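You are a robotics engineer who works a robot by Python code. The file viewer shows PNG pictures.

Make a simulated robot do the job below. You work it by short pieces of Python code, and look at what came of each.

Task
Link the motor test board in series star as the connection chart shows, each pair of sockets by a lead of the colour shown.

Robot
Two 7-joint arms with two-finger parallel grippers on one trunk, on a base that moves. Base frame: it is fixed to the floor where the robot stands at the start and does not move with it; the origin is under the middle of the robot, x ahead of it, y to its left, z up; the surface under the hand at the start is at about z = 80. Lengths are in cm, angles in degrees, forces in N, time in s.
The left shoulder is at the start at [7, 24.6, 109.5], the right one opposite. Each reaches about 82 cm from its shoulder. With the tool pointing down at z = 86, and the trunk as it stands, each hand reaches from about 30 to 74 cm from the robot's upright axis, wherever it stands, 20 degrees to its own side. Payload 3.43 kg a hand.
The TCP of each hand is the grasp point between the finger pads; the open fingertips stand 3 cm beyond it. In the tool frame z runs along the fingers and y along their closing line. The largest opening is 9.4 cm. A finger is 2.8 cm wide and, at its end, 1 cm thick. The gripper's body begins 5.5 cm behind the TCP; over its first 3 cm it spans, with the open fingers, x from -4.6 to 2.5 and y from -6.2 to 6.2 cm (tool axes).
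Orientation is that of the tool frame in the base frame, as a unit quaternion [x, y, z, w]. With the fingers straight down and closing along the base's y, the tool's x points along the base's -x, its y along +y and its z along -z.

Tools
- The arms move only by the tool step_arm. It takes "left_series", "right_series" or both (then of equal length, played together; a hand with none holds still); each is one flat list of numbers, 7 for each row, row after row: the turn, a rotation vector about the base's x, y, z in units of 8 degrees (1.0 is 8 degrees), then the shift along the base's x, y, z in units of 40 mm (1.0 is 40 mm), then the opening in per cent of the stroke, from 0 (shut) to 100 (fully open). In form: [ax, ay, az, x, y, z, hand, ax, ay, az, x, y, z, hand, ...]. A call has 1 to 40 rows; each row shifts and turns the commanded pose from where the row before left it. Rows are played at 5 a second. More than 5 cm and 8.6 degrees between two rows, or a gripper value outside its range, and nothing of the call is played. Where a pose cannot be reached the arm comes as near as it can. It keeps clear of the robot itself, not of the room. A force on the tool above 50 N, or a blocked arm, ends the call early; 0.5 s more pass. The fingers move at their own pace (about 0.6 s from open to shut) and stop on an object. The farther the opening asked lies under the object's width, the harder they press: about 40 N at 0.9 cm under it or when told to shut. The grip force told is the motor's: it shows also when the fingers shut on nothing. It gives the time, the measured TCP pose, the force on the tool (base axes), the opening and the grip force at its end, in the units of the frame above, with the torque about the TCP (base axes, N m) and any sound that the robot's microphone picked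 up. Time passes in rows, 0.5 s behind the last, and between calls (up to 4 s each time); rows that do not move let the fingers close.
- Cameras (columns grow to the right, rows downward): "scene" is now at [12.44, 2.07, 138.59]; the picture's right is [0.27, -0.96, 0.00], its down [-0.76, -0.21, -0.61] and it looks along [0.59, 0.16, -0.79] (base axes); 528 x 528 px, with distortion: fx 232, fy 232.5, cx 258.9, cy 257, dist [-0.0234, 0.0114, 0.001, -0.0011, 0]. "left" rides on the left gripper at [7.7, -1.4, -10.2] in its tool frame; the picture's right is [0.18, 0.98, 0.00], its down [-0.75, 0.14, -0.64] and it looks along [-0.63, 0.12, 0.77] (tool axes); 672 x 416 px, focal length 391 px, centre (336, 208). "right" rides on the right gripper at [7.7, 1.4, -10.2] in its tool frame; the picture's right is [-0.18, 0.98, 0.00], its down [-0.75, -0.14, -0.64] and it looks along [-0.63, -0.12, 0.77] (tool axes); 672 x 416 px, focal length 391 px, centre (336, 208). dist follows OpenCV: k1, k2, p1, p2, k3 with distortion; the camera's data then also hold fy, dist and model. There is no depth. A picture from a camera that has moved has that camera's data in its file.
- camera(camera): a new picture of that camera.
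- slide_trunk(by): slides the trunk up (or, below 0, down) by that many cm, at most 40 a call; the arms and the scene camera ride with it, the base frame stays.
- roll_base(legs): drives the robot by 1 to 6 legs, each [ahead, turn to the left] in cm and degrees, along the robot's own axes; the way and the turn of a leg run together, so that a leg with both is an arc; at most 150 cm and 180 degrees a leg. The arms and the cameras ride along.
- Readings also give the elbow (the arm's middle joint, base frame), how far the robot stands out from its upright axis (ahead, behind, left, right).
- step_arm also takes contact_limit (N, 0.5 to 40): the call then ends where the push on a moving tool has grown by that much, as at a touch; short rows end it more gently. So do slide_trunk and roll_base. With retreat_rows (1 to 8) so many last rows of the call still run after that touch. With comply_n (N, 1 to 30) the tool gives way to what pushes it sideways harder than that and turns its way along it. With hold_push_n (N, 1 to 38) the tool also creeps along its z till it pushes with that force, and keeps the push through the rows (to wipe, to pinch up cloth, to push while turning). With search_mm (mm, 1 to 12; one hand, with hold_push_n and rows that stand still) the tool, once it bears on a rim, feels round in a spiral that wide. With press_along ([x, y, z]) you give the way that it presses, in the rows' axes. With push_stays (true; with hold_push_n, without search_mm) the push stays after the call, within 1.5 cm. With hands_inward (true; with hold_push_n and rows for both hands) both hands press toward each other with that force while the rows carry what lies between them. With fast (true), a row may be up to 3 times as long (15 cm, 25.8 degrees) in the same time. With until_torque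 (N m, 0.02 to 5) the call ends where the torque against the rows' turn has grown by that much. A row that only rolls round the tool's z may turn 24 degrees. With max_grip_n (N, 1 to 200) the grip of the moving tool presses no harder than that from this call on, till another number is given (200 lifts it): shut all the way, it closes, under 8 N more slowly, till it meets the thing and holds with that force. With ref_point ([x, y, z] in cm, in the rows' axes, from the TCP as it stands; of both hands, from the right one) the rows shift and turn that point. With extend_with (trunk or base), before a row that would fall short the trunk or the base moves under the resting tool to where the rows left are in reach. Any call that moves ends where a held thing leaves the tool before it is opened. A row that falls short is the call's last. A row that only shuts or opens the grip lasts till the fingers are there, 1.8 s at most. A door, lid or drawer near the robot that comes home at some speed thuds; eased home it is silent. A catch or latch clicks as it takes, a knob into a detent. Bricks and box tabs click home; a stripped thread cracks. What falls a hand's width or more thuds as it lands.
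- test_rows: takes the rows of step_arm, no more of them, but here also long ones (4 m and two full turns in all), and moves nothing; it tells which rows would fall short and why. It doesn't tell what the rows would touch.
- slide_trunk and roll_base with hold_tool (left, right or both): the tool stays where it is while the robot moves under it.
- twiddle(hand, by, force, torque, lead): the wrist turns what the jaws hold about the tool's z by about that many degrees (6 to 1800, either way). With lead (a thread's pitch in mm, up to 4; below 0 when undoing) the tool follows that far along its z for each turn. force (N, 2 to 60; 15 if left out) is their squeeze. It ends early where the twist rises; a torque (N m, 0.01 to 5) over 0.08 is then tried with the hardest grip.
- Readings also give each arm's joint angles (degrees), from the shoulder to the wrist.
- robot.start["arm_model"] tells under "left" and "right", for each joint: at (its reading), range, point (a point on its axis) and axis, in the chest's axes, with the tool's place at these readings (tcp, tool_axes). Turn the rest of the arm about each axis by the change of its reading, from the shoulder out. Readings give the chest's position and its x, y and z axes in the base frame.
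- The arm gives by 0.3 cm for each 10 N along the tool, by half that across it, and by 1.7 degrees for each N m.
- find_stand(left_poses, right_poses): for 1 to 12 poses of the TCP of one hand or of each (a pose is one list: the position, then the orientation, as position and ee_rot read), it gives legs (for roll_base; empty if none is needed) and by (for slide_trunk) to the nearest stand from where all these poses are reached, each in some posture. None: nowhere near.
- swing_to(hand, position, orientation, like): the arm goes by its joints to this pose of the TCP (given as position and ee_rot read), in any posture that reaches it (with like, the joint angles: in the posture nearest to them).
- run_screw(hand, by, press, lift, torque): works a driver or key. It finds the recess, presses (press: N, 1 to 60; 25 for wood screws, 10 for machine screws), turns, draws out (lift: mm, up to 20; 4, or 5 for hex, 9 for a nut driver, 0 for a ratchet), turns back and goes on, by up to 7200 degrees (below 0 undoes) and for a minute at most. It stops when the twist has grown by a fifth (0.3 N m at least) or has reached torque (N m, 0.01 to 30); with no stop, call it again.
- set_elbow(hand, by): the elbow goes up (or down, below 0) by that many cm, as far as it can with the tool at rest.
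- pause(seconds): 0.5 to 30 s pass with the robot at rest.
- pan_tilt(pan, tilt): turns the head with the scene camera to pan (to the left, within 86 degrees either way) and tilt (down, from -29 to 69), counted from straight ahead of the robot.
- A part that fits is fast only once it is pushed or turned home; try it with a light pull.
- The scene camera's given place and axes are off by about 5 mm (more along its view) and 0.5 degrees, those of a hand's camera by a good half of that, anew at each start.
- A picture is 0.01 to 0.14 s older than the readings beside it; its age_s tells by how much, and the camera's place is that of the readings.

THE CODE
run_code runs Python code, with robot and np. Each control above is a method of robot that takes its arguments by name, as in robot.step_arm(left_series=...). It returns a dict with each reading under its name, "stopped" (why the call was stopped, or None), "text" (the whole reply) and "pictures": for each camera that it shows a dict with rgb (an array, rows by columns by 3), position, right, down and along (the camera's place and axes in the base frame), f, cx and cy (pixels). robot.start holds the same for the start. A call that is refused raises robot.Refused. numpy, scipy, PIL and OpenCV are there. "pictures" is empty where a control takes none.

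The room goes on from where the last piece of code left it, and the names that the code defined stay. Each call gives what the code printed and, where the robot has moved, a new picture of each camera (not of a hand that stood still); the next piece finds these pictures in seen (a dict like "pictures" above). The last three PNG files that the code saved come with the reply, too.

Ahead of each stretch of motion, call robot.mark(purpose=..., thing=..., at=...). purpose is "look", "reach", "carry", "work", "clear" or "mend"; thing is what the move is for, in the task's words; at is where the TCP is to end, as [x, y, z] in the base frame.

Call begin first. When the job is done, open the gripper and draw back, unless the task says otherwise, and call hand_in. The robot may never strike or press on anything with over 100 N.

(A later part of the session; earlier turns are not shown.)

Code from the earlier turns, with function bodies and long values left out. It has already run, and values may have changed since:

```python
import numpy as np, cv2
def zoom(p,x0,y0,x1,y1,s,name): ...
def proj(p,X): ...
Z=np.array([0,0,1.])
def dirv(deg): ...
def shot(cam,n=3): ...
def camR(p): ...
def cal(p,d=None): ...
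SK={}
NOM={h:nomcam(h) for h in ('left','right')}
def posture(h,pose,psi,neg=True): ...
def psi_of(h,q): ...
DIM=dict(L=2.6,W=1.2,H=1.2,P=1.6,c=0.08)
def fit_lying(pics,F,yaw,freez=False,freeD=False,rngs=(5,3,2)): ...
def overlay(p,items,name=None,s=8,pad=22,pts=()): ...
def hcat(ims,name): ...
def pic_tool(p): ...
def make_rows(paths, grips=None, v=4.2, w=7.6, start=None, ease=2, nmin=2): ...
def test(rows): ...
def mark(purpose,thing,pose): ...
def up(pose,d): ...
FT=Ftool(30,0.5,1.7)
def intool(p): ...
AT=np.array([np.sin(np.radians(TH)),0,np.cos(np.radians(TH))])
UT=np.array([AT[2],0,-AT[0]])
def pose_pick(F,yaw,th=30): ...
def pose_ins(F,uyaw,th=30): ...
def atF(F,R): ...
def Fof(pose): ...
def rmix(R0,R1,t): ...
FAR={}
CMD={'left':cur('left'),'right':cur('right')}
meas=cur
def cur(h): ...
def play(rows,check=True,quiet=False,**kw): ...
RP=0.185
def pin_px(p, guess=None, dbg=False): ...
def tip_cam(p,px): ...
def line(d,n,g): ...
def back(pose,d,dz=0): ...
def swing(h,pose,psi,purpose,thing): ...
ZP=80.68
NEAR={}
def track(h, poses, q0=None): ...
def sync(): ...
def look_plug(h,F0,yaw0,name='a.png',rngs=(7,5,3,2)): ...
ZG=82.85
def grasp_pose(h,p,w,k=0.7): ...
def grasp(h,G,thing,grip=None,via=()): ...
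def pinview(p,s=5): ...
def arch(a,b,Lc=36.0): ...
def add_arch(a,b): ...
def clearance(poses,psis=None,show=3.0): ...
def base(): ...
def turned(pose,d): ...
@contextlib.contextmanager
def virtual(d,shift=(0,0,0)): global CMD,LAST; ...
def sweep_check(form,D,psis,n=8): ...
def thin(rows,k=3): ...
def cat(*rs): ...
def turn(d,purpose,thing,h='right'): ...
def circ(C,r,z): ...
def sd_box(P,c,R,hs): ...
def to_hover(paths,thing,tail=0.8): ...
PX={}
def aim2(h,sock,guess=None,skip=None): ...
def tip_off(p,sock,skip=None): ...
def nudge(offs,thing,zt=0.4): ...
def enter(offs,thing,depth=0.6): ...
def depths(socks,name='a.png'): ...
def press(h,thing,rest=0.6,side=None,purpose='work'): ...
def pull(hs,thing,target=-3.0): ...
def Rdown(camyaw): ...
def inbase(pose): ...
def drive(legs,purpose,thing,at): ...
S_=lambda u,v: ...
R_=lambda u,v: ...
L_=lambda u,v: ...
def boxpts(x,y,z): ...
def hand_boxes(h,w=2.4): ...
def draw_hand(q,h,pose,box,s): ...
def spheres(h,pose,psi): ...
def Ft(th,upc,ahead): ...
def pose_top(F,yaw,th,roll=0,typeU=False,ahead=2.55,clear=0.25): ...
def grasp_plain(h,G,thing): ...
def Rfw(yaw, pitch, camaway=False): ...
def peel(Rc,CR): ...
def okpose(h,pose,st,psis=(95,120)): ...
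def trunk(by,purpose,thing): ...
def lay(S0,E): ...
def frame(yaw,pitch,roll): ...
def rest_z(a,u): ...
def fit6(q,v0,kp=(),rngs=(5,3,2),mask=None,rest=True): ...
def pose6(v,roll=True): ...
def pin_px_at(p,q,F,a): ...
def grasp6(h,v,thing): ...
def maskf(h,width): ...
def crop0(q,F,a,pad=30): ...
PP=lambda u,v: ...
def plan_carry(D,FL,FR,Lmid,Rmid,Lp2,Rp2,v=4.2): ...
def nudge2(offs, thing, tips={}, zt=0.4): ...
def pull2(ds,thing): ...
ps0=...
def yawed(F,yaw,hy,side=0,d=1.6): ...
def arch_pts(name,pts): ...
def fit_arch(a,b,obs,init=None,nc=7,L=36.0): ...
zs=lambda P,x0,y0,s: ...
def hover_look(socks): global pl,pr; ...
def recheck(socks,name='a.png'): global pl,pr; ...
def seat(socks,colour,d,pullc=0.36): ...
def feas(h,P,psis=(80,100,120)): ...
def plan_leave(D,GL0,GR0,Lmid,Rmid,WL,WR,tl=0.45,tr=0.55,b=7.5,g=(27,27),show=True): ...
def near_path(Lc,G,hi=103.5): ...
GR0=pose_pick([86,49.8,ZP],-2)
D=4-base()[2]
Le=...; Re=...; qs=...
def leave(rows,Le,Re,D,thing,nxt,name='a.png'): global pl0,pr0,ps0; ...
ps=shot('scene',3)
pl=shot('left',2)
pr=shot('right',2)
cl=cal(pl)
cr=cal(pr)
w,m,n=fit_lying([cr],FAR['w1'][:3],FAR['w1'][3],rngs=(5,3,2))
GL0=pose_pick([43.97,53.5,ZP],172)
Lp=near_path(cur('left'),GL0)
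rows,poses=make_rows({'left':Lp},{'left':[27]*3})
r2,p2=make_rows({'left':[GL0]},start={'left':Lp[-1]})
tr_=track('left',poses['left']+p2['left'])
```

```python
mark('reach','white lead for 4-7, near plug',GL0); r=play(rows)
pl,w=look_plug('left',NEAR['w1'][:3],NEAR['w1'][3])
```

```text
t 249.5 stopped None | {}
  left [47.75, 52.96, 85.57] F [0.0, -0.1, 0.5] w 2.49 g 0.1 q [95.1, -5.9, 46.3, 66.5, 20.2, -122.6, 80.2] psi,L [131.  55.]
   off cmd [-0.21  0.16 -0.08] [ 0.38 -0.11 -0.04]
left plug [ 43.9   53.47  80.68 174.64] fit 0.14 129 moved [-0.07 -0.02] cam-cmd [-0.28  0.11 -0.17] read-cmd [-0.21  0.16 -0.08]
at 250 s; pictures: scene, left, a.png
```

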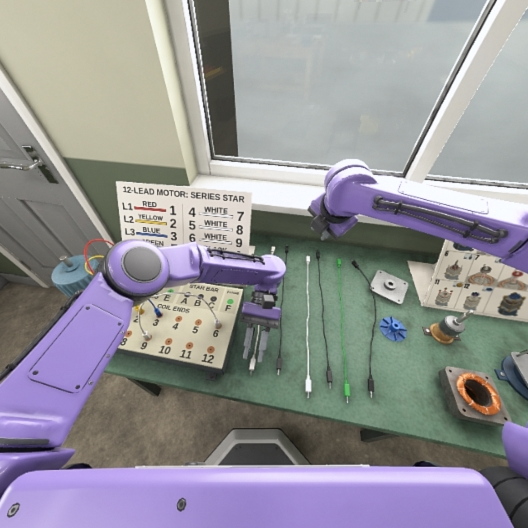

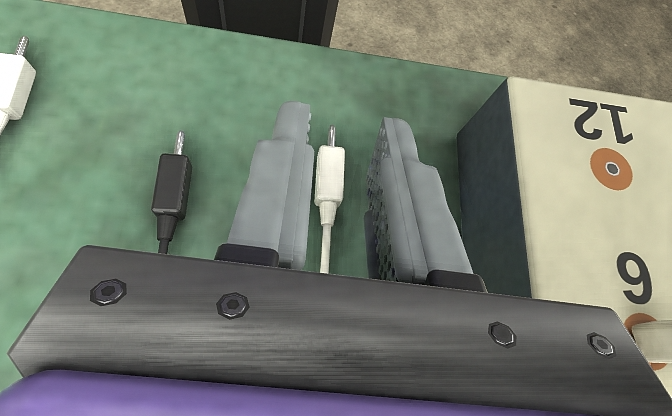

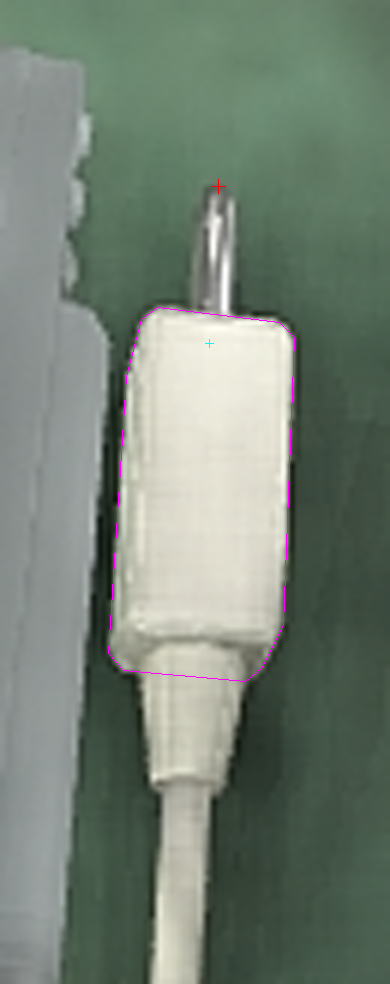

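```python
w[3]=173; GL=grasp_pose('left',pl,w)
pl=grasp('left',GL,'white lead for 4-7, near plug',27); hcat([pinview(pl,5)],'a.png')
def plan_far(Ff,yawf,dL=([0.3,0.1,2.2],[3.5,0.6,5],[7,1.2,5.5]),u=152,t=0.72,roff=[-2.5,-0.3,2.8],Rmid=None):
    Lc,Rc=cur('left'),cur('right'); F0=Fof(Lc); Ri=pose_ins(F0,u)[1]
    Lp=[atF(F0+np.array(d),rmix(Lc[1],Ri,k*t/0.72)) for d,k in zip(dL,(.07,.42,.72))]; Lp.append(Lp[-1])
    G=pose_pick(np.r_[Ff[:2],ZP],yawf); P=up(G,roff); Fr=Fof(Rc); Fp=Fof(P)
    if Rmid is None: Rmid=[(Fr+(Fp-Fr)*np.array(k),r) for k,r in (([.06,0.0,.06],.08),([.3,.05,.3],.42),([.6,.3,.62],.78))]
    Rp=[atF(F,rmix(Rc[1],G[1],r)) for F,r in Rmid]+[P]
    rows,poses=make_rows({'left':Lp,'right':Rp},{'left':[0]*4,'right':[27]*4}); r2,p2=make_rows({'left':[Lp[-1]],'right':[G]},start={'left':Lp[-1],'right':P})
    print(len(rows['left']),test(cat(rows,r2))); clearance({h:poses[h]+p2[h] for h in poses})
    for h in poses: q=track(h,poses[h])[-1][0]; print(h,q.round(0),np.round(psi_of(h,q)))
    return rows,G
rows,GR0=plan_far(np.array([86.7,49.85]),-2,roff=[-1.5,-0.8,2.8])
```

```text
t 251.1 stopped None | {}
  left [47.66, 53.12, 82.79] F [-0.2, -1.0, 1.9] w 1.07 g 39.7 q [91.6, -6.5, 44.5, 63.8, 18.1, -120.2, 77.6] psi,L [131.  56.]
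   off cmd [-0.03  0.17 -0.06] [ 0.34 -0.16  0.04]
   z cmd/read/cam 82.85 82.79 82.72
14 every row is in reach
clear {'arms': (4.9, 7, 'wrist', 'wrist'), 'l:bench': (2.0, 0, 'fing2'), 'l:board': (1.5, 0, 'body'), 'r:chart': (1.5, 17, 'body'), 'r:bench': (1.9, 18, 'fing2')} plug gap max 39.2
  arches {'l:9-6': (0.3, 0, 'fore')}
left [129.  14.  48. 119. -53. -51.  70.] [136.  37.]
right [  88.   13.   61.   76. -136.  -68.  -53.] [112.  53.]
at 251 s; pictures: scene, left, a.png
```

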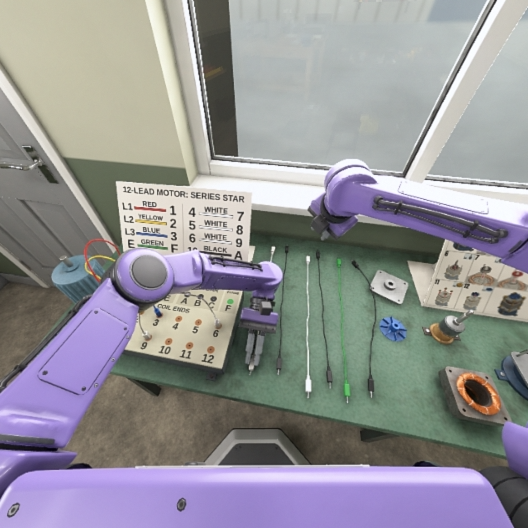

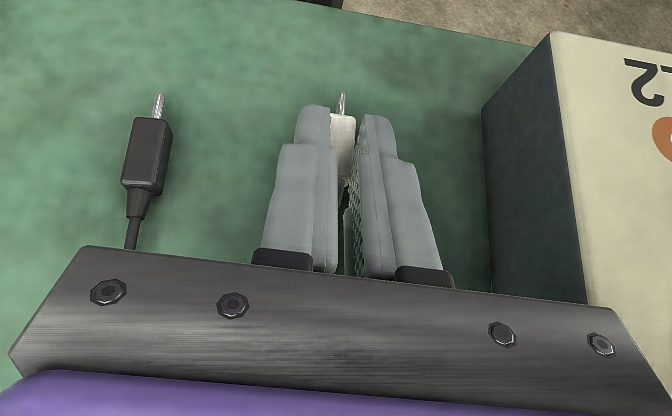

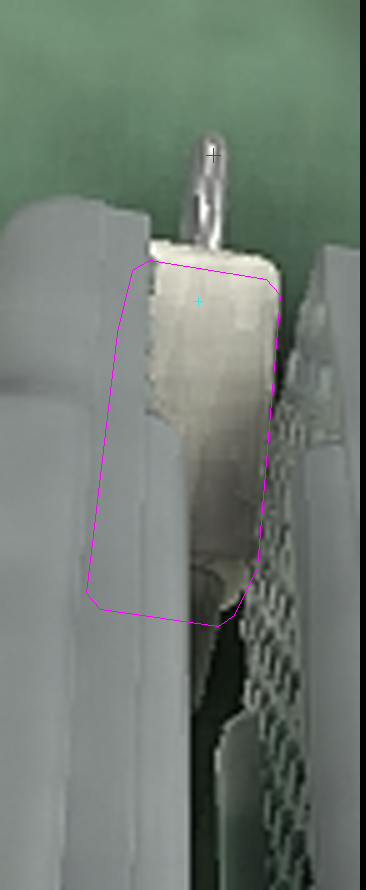

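```python
mark('reach','white lead for 4-7, far plug',GR0); r=play(rows)
def look_far(F0,yaw0,h='right',name='a.png',span=(-2.5,1.1),lat=(0,)):
    p=shot(h); c=cal(p); best=None
    for dx in np.arange(span[0],span[1],0.5):
      for dy in lat:
        try: w,m,n=fit_lying([c],np.r_[F0[:2],ZP]+dx*dirv(yaw0)+dy*dirv(yaw0+90),yaw0,rngs=(7,5,3,2))
        except Exception as e: continue
        sc=n/(0.3+m)
        if best is None or n>best[2]*1.12 or (n>best[2]*0.9 and sc>best[3]): best=(w,m,n,sc)
    w,m,n,_=best; print(h,'plug',w[:4].round(2),'fit',round(m,2),n,'moved',(w[:2]-F0[:2]).round(2),'cam-cmd',(pic_tool(p)[0]-CMD[h][0]).round(2))
    overlay(c,[(w[:3],dirv(w[3]),Z)],name,s=6,pad=30); return p,w
pr,w=look_far(FAR['w1'][:3],-5)
```

```text
t 254.5 stopped None | {}
  left [50.82, 55.25, 90.24] F [0.4, 0.0, 0.1] w 1.06 g 40.5 q [126.5, 16.0, 50.1, 119.0, -55.1, -54.2, 71.9] psi,L [133.  37.]
  right [81.77, 49.29, 85.34] F [-0.5, 0.3, -0.2] w 2.51 g 0.0 q [87.9, 12.6, 60.4, 75.4, -137.0, -68.0, -53.0] psi,L [112.  53.]
   off cmd [ 0.02  0.26 -0.13] [0.14 0.11 0.33]
   off cmd [ 0.19  0.11 -0.31] [-0.01 -0.41  0.41]
right plug [87.53 49.36 80.68 -6.57] fit 0.14 123 moved [ 0.02 -0.34] cam-cmd [ 0.19  0.24 -0.3 ]
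at 254 s; pictures: scene, right, left, a.png
```

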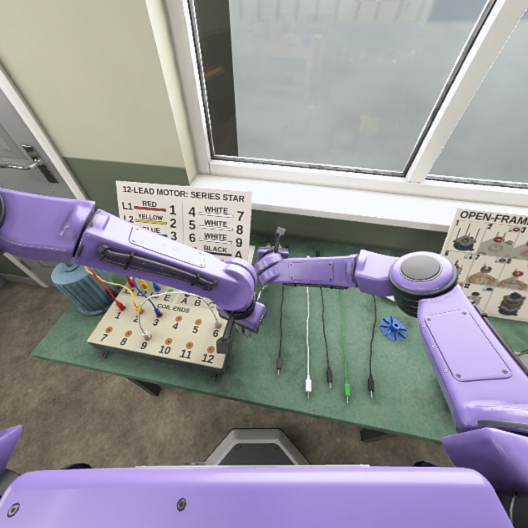

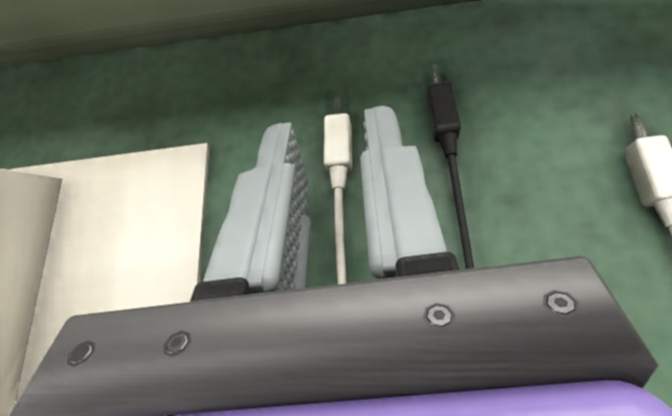

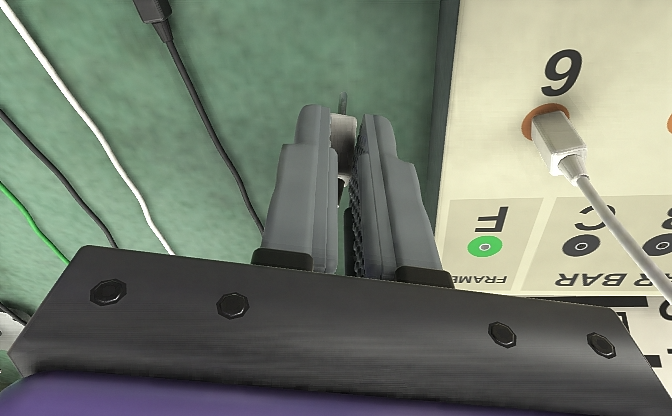

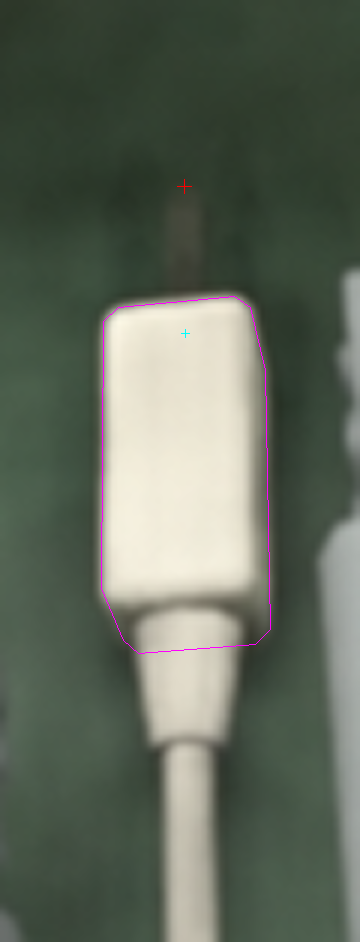

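```python
def grasp_at(h,p,w,thing,hy=None,fw=0.12,grip=27,kz=0.5):
    e=pic_tool(p)[0]-CMD[h][0]; e2=meas(h)[0]-CMD[h][0]; F=w[:3]-0.7*e+fw*dirv(w[3]); G=yawed(F,w[3],w[3] if hy is None else hy)
    G[0][2]=ZG-kz*(e[2]+e2[2])/2; p=grasp(h,G,thing,grip); hcat([pinview(p,5)],'a.png'); return p
pr=grasp_at('right',pr,w,'white lead for 4-7, far plug',hy=-3)
for hd in (4.4,10,15,20,25):
    with virtual(hd-base()[2]):
        print(hd,[ (u,feas('left',pose_ins(SK['7'],u)),posture('left',pose_ins(SK['7'],u),100).round(0).tolist() if posture('left',pose_ins(SK['7'],u),100) is not None else None) for u in (110,125,140,160)],feas('right',pose_ins(SK['4'],-48)))
```

```text
t 256.4 stopped None | {}
  right [84.03, 49.84, 82.98] F [0.6, -0.2, 0.5] w 1.09 g 40.3 q [84.3, 7.1, 58.7, 63.6, -137.8, -62.2, -54.8] psi,L [114.  56.]
   off cmd [ 0.12  0.37 -0.02] [-0.06 -0.41  0.33]
   z cmd/read/cam 83.0 82.98 82.96
4.4 [(110, '8,L39', [75.0, 101.0, 90.0, 113.0, -43.0, -75.0, -53.0]), (125, '8,L36', [77.0, 107.0, 86.0, 119.0, -51.0, -65.0, -40.0]), (140, '8,L33', [78.0, 111.0, 85.0, 126.0, -63.0, -57.0, -23.0]), (160, '8,L30', [77.0, 114.0, 84.0, 134.0, -83.0, -51.0, 9.0])] 8,10,12,L56
10 [(110, '12,L41', None), (125, 'L38', [59.0, 96.0, 105.0, 116.0, -51.0, -64.0, -38.0]), (140, '8,L35', [67.0, 100.0, 96.0, 123.0, -63.0, -56.0, -20.0]), (160, '8,L31', [68.0, 103.0, 94.0, 131.0, -84.0, -51.0, 12.0])] 8,10,12,L54
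15 [(110, '10,12,L42', [105.0, 81.0, 61.0, 105.0, -42.0, -74.0, -51.0]), (125, '12,L39', [127.0, 85.0, 38.0, 112.0, -51.0, -64.0, -37.0]), (140, '12,L36', None), (160, '12,L33', [26.0, 95.0, 137.0, 127.0, -84.0, -51.0, 14.0])] 8,10,12,L52
20 [(110, '8,10,12,L44', [96.0, 72.0, 70.0, 101.0, -41.0, -74.0, -51.0]), (125, '8,10,12,L41', [101.0, 76.0, 64.0, 108.0, -50.0, -64.0, -37.0]), (140, '10,12,L38', [109.0, 80.0, 56.0, 115.0, -62.0, -56.0, -18.0]), (160, '10,12,L35', [119.0, 82.0, 45.0, 124.0, -83.0, -51.0, 15.0])] 8,10,12,L50
25 [(110, '8,10,12,L46', [93.0, 62.0, 73.0, 96.0, -39.0, -75.0, -51.0]), (125, '8,10,12,L43', [96.0, 67.0, 70.0, 103.0, -49.0, -65.0, -37.0]), (140, '8,10,12,L40', [99.0, 71.0, 67.0, 111.0, -61.0, -57.0, -18.0]), (160, '8,10,12,L36', [102.0, 73.0, 62.0, 119.0, -82.0, -52.0, 15.0])] 8,10,12,L48
at 256 s; pictures: scene, right, a.png
```

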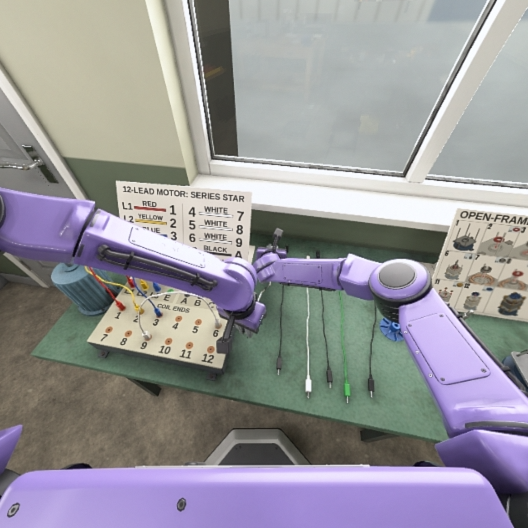

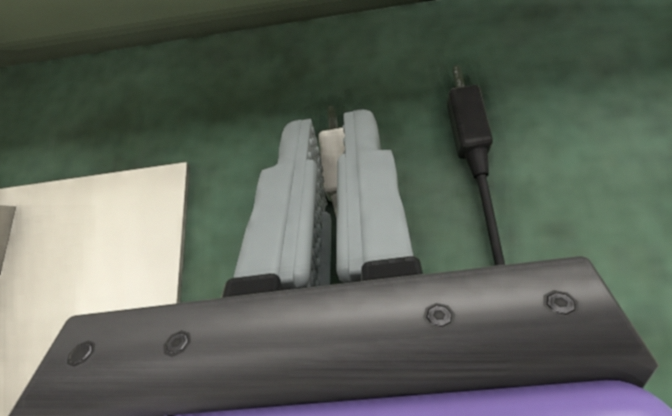

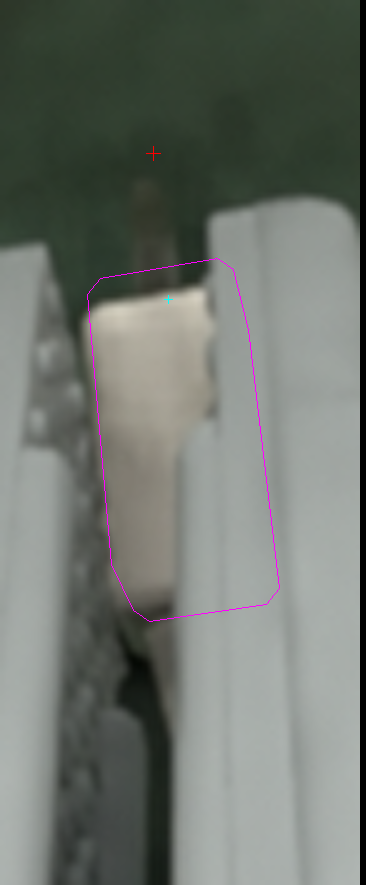

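```python
cr=cal(pr); q0=cal(NOM['right'])
def seat_of(p,px):
    q=cal(p); T=q['position']+camR(q)@tip_cam(p,px); P=pic_tool(p); t=P[1].T@(T-P[0]); return (t-FT)@AT+RP-DIM['P'],(t-FT)@UT,t[1]
px,s=pin_px(pr,guess=(331,109)); print(px,s,seat_of(pr,px),'previous',PX['right'],seat_of(pr,PX['right']))
zoom(pr,270,90,400,230,8,'a.png')
```

```text
[338.1 118.7] 5.061666 (np.float64(-0.6546163803089584), np.float64(-0.16184466533375405), np.float64(0.15165949943175616)) previous [331.288621   100.95566353] (np.float64(0.2728312582835548), np.float64(-0.1682239395411891), np.float64(-0.05627067619079338))
at 256 s; pictures: a.png
```

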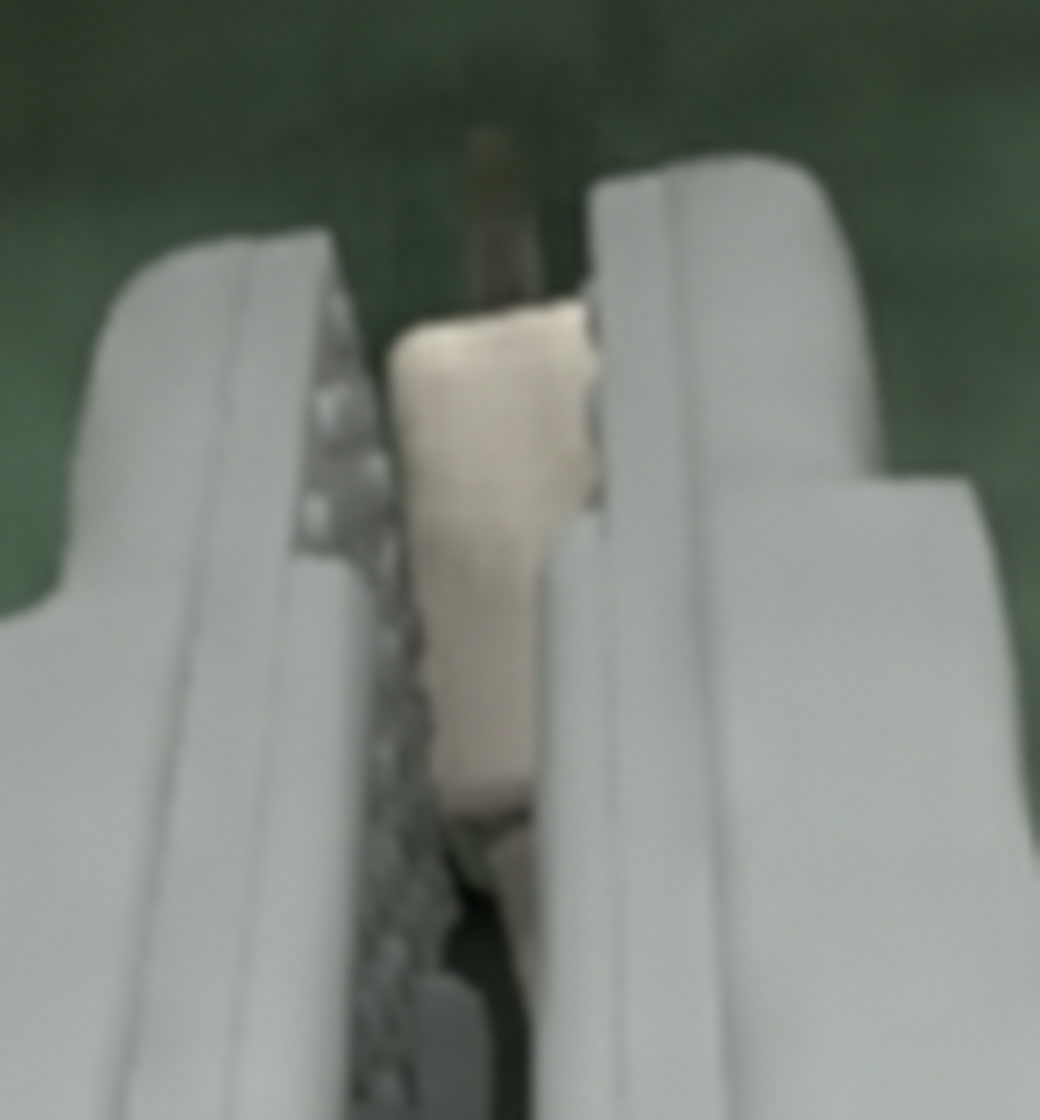

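```python
print(seat_of(pr,(331.6,109.3)))
qt=intool(pr)
for px in ((311.2,118.7),(344,112.8)):
    v=camR(qt)@np.array([(px[0]-qt['cx'])/qt['f'],(px[1]-qt['cy'])/qt['f'],1]); 
    for z in (2.6,3.0):
        t=qt['position']+v*(z-qt['position'][2])/v[2]; print(z,t.round(2),'behind F nominal',((FT-t)@AT).round(2))
fit_arch('3','L3',[(cal(ps),zs([(478,440),(440,400),(400,360),(368,310),(362,250),(385,195),(425,163),(442,180),(443,240),(455,290)],60,220,5))],init=arch('3','L3'))
uL,uR=135,-48
FL=pose_ins([47.5,89,106],uL); FR=pose_ins([56.5,72,106.5],uR)
HL=pose_ins(SK['7']+[0,0,2.45],uL); HR=pose_ins(SK['4']+[0,0,2.1],uR)
Lp2=[up(HL,[-0.7,0,9]),HL]; Rp2=[up(HR,[1.6,-1.4,9]),HR]
D=27-base()[2]
rows,fr=plan_carry(D,FL,FR,[([51.3,55,88.5],0.08),([54,57,96],0.4),([57,63.5,104],0.78)],[([86,48.8,83],0.05),([80,48,91],0.36),([70,50,101],0.76)],Lp2,Rp2)
```

```text
(np.float64(-0.14378917752319453), np.float64(-0.16509704837562805), np.float64(-0.07937679641823543))
2.6 [ 1.38 -0.59  2.6 ] behind F nominal 0.68
3.0 [ 1.18 -0.65  3.  ] behind F nominal 0.43
2.6 [1.39 0.59 2.6 ] behind F nominal 0.68
3.0 [1.19 0.57 3.  ] behind F nominal 0.43
3 L3 res 0.11 len 35.9
[[54.6, 79.8, 88.8], [54.3, 79.7, 92.4], [53.7, 79.6, 96.0], [53.8, 80.2, 99.6], [55.6, 80.7, 102.6], [59.0, 80.6, 103.7], [62.2, 80.7, 102.1], [63.7, 81.6, 99.1], [63.5, 82.7, 95.6], [62.9, 83.3, 92.2]]
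formation [ 59.9  72.6 106. ] [ 61.7  53.4 106.5] 16
every row is in reach
clear {'arms': (7.4, 0, 'block', 'fore'), 'r:bench': (2.1, 0, 'fing2'), 'r:chart': (1.8, 1, 'body')} plug gap max 37.2
  arches {}
sweep {'l:3-L3': (1.6, 10, 'pin')}
left [129.  67.  66. 111. -32. -84.  -7.] -> [105.  64.  59. 106. -53. -55. -28.] 0.0 [105.  42.] [ 10. 104. 116.]
right [107.  33.  88.  89. -25. -93. -21.] -> [ 87.  30.  81.  93. -52. -68. -32.] 0.0 [95. 48.] [ 59.  33. 111.]
clear {'arms': (18.6, 7, 'fing2', 'finger')} plug gap max 20.1
  arches {'r:9-6': (1.1, 5, 'body')}
at 256 s; pictures: scene
```

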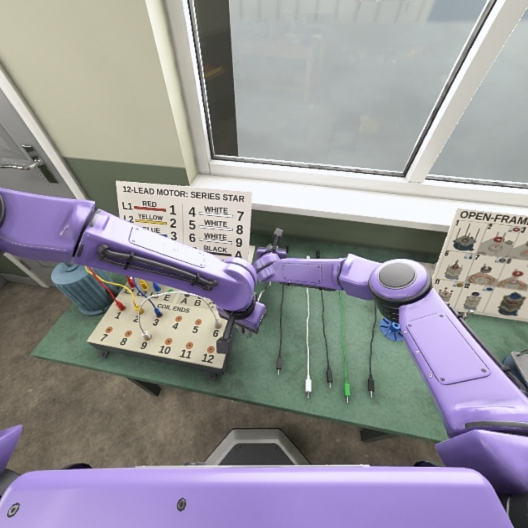

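```python
FL=pose_ins([47.5,89,107],uL); FR=pose_ins([56.5,72,107],uR)
rows,fr=plan_carry(D,FL,FR,[([51.3,55,88.5],0.08),([54,57,96],0.4),([57,63.5,104.5],0.78)],[([86,48.8,83],0.05),([80,48,91],0.36),([70,50,101],0.76)],Lp2,Rp2)
def carry(rows,fr,D,thing):
    global ps
    mark('carry',thing,fr); r=play(rows)
    if r and not r['stopped']:
        r=turn(D,'carry',thing); ps=shot('scene',2); c=proj(cal(ps),[55,77,98])[0].astype(int); zoom(ps,c[0]-100,max(c[1]-130,0),c[0]+110,c[1]+130,4,'b.png')
    return r
r=carry(rows,fr,D,'white lead to sockets 7 and 4')
```

```text
formation [ 59.9  72.6 107. ] [ 61.7  53.4 107. ] 16
every row is in reach
clear {'arms': (7.4, 0, 'block', 'fore'), 'r:bench': (2.1, 0, 'fing2'), 'r:chart': (1.8, 1, 'body')} plug gap max 37.2
  arches {}
sweep {'l:3-L3': (2.5, 10, 'pin')}
left [130.  66.  67. 110. -31. -85.  -7.] -> [105.  64.  59. 106. -53. -55. -28.] 0.0 [105.  42.] [ 10. 104. 116.]
right [108.  32.  89.  89. -25. -94. -21.] -> [ 87.  30.  81.  93. -52. -68. -32.] 0.0 [95. 48.] [ 59.  33. 112.]
clear {'arms': (18.6, 8, 'fing2', 'finger')} plug gap max 20.2
  arches {'r:9-6': (1.4, 5, 'body')}
t 260.1 stopped None | {}
  left [59.25, 74.75, 110.49] F [-0.7, -0.1, -0.1] w 1.06 g 40.2 q [132.0, 66.2, 64.2, 110.2, -31.0, -84.0, -7.5] psi,L [97. 41.]
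  right [62.48, 51.68, 110.35] F [-0.1, 0.1, 0.0] w 1.06 g 39.9 q [108.0, 32.0, 88.5, 88.7, -25.4, -93.2, -20.6] psi,L [96. 49.]
   off cmd [ 0.13  0.17 -0.13] [ 0.   -0.21  0.47]
   off cmd [ 0.04  0.31 -0.27] [-0.38 -0.63  0.  ]
turn None [12.83 50.27 27.3 ] {'left': array([ 0.11, -0.31, -0.06]), 'right': array([ 0.05, -0.36, -0.06])}
at 262 s; pictures: scene, right, left, b.png
```

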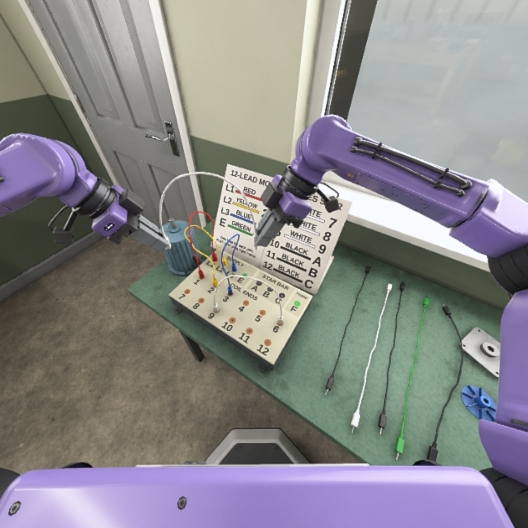

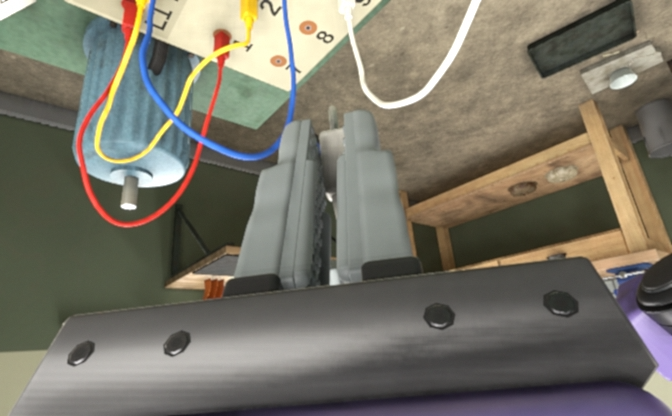

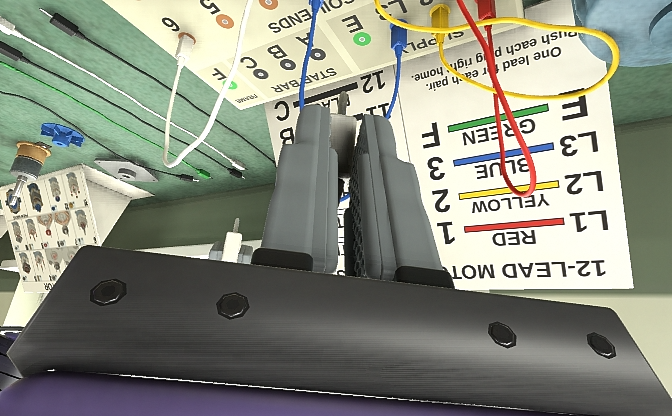

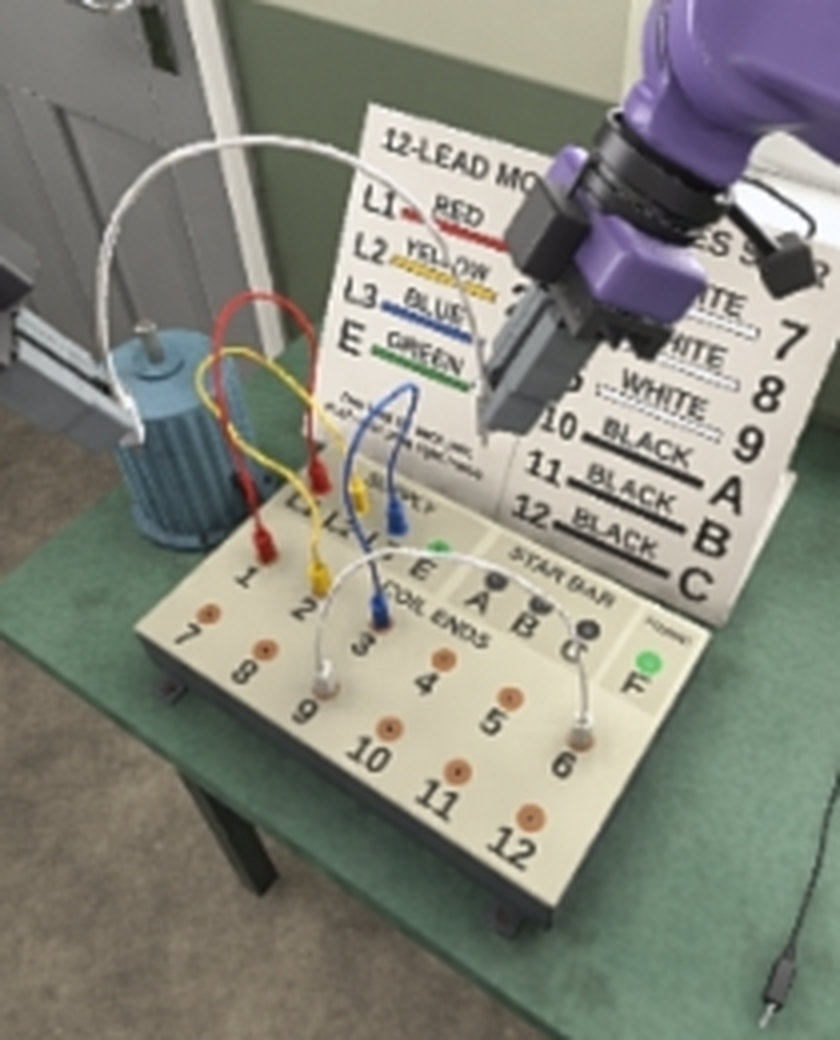

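```python
cs=cal(ps); cl=cal(shot('left',1)); cr=cal(shot('right',1)); c=proj(cs,[55,77,98])[0].astype(int); x0,y0=c[0]-100,max(c[1]-130,0)
fit_arch('3','L3',[(cs,zs([(376,585),(358,540),(346,490),(360,440),(390,402),(412,385),(408,420),(393,470)],x0,y0,4)),(cr,[(285,10),(292,70),(290,120),(270,152),(240,157),(200,140),(160,105),(144,65),(149,15)]),(cl,[(313,20),(306,70),(301,105),(344,197),(388,112),(397,75)])])
fit_arch('2','L2',[(cs,zs([(320,550),(317,505),(295,478),(255,455),(215,415),(199,380),(225,352),(265,362),(305,400),(340,440)],x0,y0,4)),(cr,[(248,42),(215,52),(188,82),(172,125),(140,155),(110,160),(98,145),(115,85),(135,25)]),(cl,[(385,15),(420,30),(480,25),(540,22),(595,32),(615,55),(595,85),(560,96),(500,92),(455,72),(443,50)])])
fit_arch('1','L1',[(cs,zs([(258,515),(235,460),(218,400),(215,350),(232,308),(262,295),(295,312),(312,360),(313,430)],x0,y0,4)),(cr,[(219,80),(203,140),(180,195),(145,222),(115,222),(90,190),(80,140),(95,110),(115,75)]),(cl,[(462,5),(490,60),(520,125),(532,175),(524,193),(505,170),(497,120),(492,50)])])
_,p2=make_rows({'left':Lp2+[up(HL,[0,0,-2.4])],'right':Rp2+[up(HR,[0,0,-2.2])]}); clearance(p2)
r=to_hover({'left':Lp2,'right':Rp2},'white lead to sockets 7 and 4')
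O=hover_look({'left':'7','right':'4'})
```

```text
3 L3 res 0.29 len 36.8
[[54.6, 79.8, 88.8], [54.5, 80.1, 92.5], [54.1, 80.4, 96.2], [54.1, 80.5, 99.9], [55.6, 80.2, 103.2], [58.7, 79.6, 104.6], [61.8, 80.1, 102.7], [63.1, 81.1, 99.3], [63.1, 82.3, 95.8], [62.9, 83.2, 92.2]]
2 L2 res 0.46 len 36.5
[[55.2, 85.3, 88.8], [57.2, 86.2, 91.3], [58.8, 89.3, 92.4], [59.0, 93.0, 93.4], [59.6, 96.5, 94.8], [61.7, 99.2, 96.0], [64.3, 97.8, 96.9], [64.4, 94.3, 96.4], [64.1, 90.9, 94.6], [63.8, 88.4, 91.9]]
1 L1 res 0.39 len 36.8
[[55.8, 90.9, 88.8], [56.1, 91.3, 92.5], [56.7, 92.6, 96.0], [57.5, 93.7, 99.4], [59.2, 94.1, 102.8], [62.2, 93.7, 104.5], [64.8, 92.1, 102.8], [65.7, 91.3, 99.4], [65.1, 91.3, 95.8], [64.0, 91.3, 92.2]]
clear {'arms': (18.6, 8, 'fing2', 'finger')} plug gap max 20.1
  arches {'r:9-6': (1.3, 5, 'body')}
t 264.3 stopped None | {}
  left [47.93, 92.82, 91.29] F [-0.5, 0.3, -1.0] w 1.06 g 40.1 q [112.1, 64.4, 55.2, 108.2, -50.0, -57.0, -26.7] psi,L [106.  42.]
  right [55.66, 72.45, 90.84] F [0.1, 0.1, 0.2] w 1.06 g 40.2 q [90.7, 30.7, 79.9, 94.7, -49.3, -69.1, -29.8] psi,L [97. 47.]
   off cmd [-0.02 -0.26  0.04] [ 0.1  -0.16 -0.12]
   off cmd [ 0.18 -0.16 -0.06] [-0.24 -0.57 -0.27]
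left 7 rings ['7', '8', '10', '11', '12', '4', '5', 'C'] e [-0.13  0.03  0.01  0.03 -0.05 -0.03] px [343.   95.5] 10.6 tip-socket [-0.12 -0.34  0.9 ] axis [ 0.002  0.003 -1.   ]
right 4 rings ['11', '4', 'E', 'A'] e [ 0.08 -0.02 -0.   -0.04  0.01 -0.01] px [332.4 112. ] 8.1 tip-socket [ 0.04 -0.23  0.86] axis [ 0.004  0.004 -1.   ]
at 264 s; pictures: scene, right, left, a.png
```

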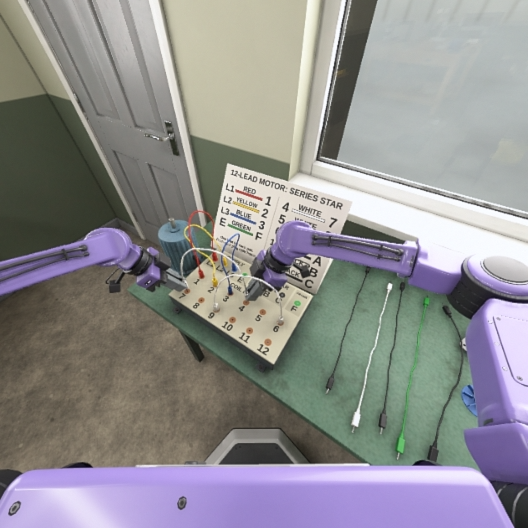

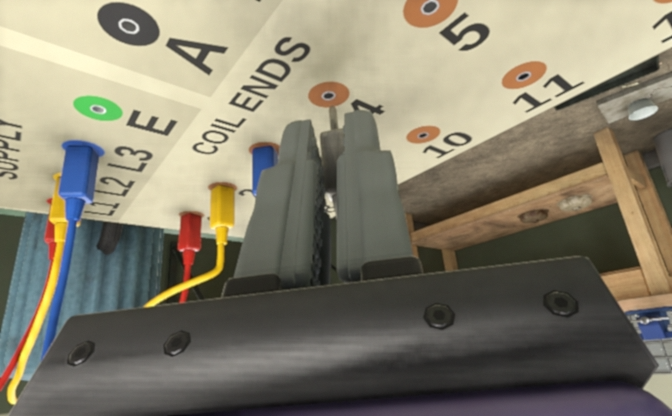

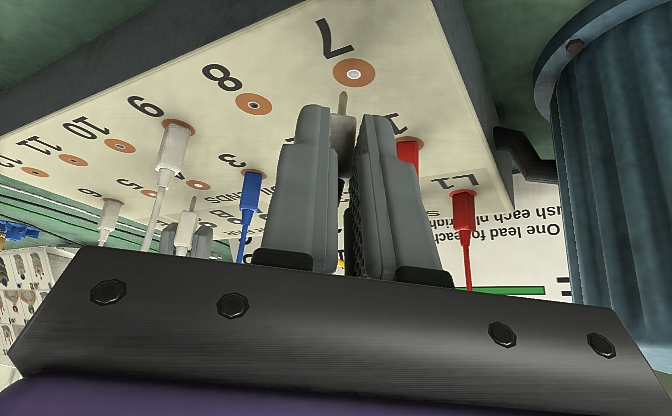

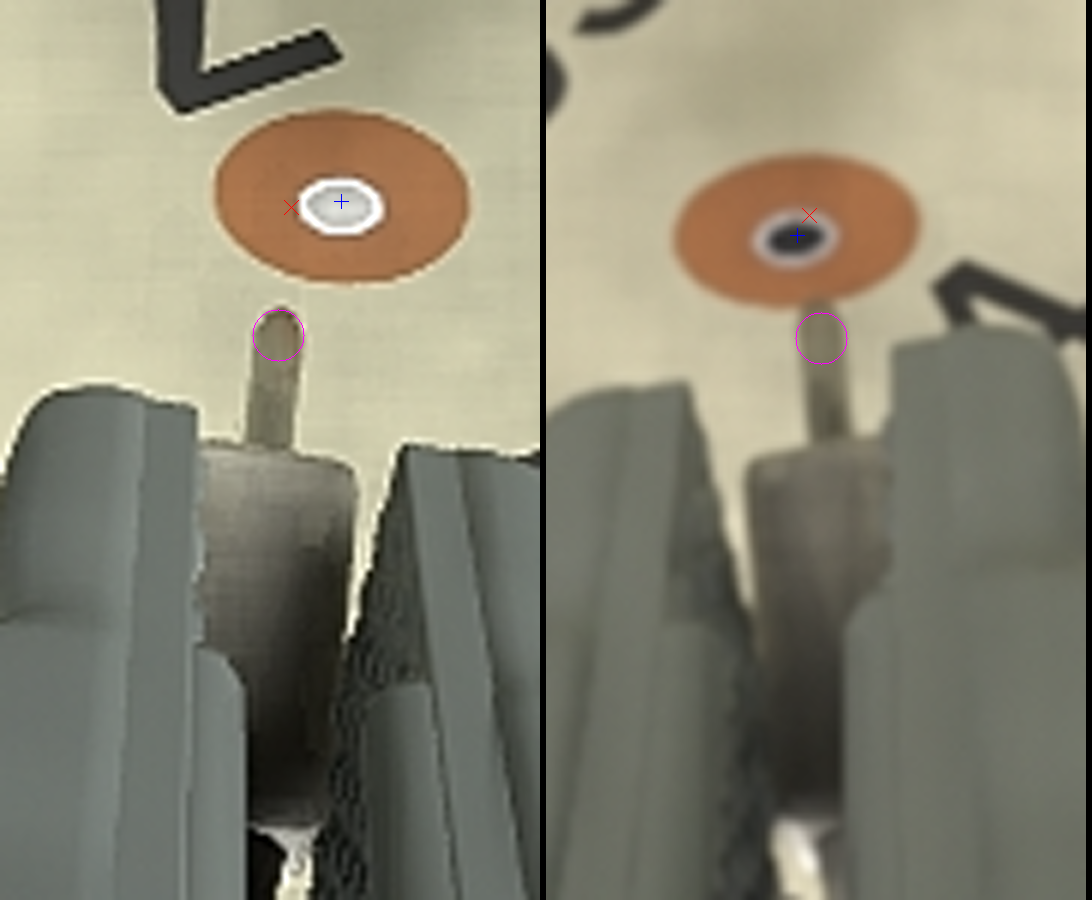

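```python
PX['right']=np.array([332.0,110.0]); O['right']=tip_off(pr,'4')[0]; print(O)
r=nudge2(O,'white lead to sockets 7 and 4')
O=recheck({'left':'7','right':'4'})
```

```text
{'left': array([-0.12412454, -0.3435813 ,  0.90161276]), 'right': array([ 0.04921412, -0.22978772,  0.75986923])}
left 7 [-0.1   0.1   0.22] ['7', '8', '10', '11', '12', '4', '5']
right 4 [-0.14  0.16  0.33] ['11', '4', 'E']
at 265 s; pictures: scene, right, left, a.png
```

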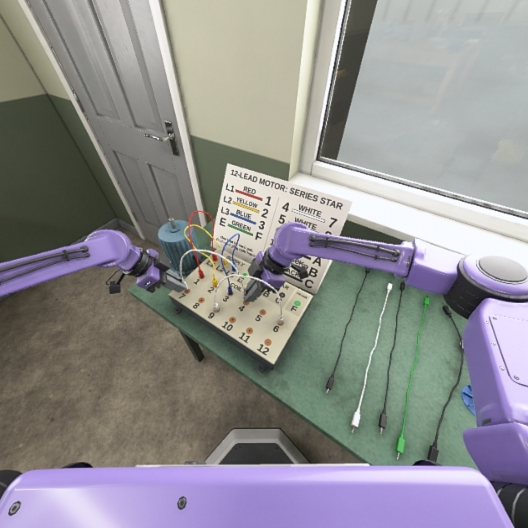

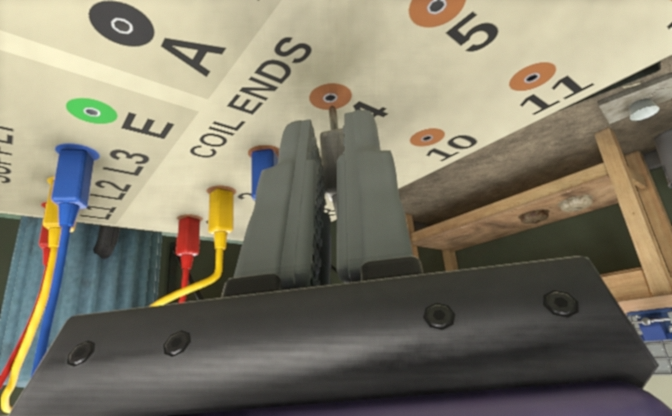

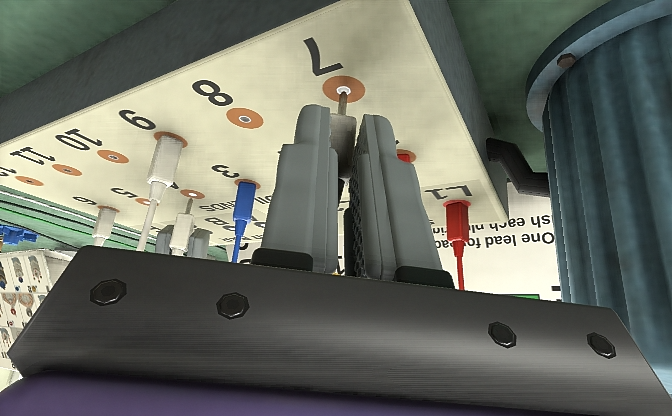

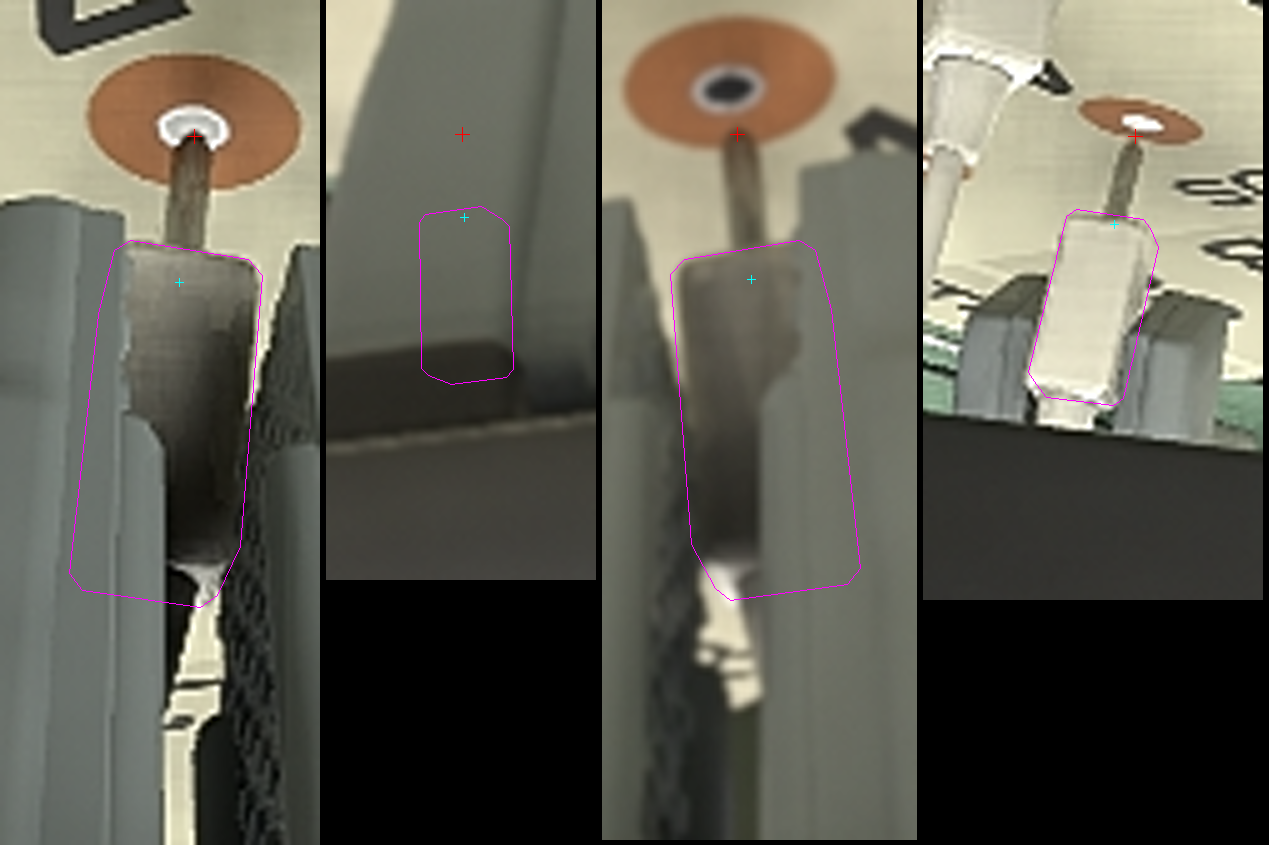

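```python
O['right']=np.array([-0.09,0.10,0.38])
r=enter(O,'white lead into sockets 7 and 4')
d=depths({'left':'7','right':'4'})
```

```text
t 267.5 stopped stopped in row 6 (right hand): the force on the tool changed by as much as was asked; the commanded pose now lies on the row's line, as far along as the tool got | {}
  left [47.98, 93.15, 89.98] F [-1.7, 0.9, -0.5] w 1.06 g 39.7 q [109.1, 63.8, 56.3, 106.9, -51.1, -55.9, -27.8] psi,L [106.  42.]
  right [55.42, 72.63, 89.64] F [-1.1, 2.2, -1.4] w 1.06 g 40.3 q [87.4, 30.4, 81.7, 93.9, -51.9, -69.1, -29.7] psi,L [94. 47.]
   off cmd [0. 0. 0.] [0. 0. 0.]
   off cmd [0. 0. 0.] [0. 0. 0.]
left 7 tip-socket [ 0.03 -0.02 -0.44] ['8', '10', '11', '12', '4']
right 4 tip-socket [-0.05  0.09 -0.47] ['10', '11', '5', 'E', 'A']
at 268 s; pictures: scene, right, left, a.png
```

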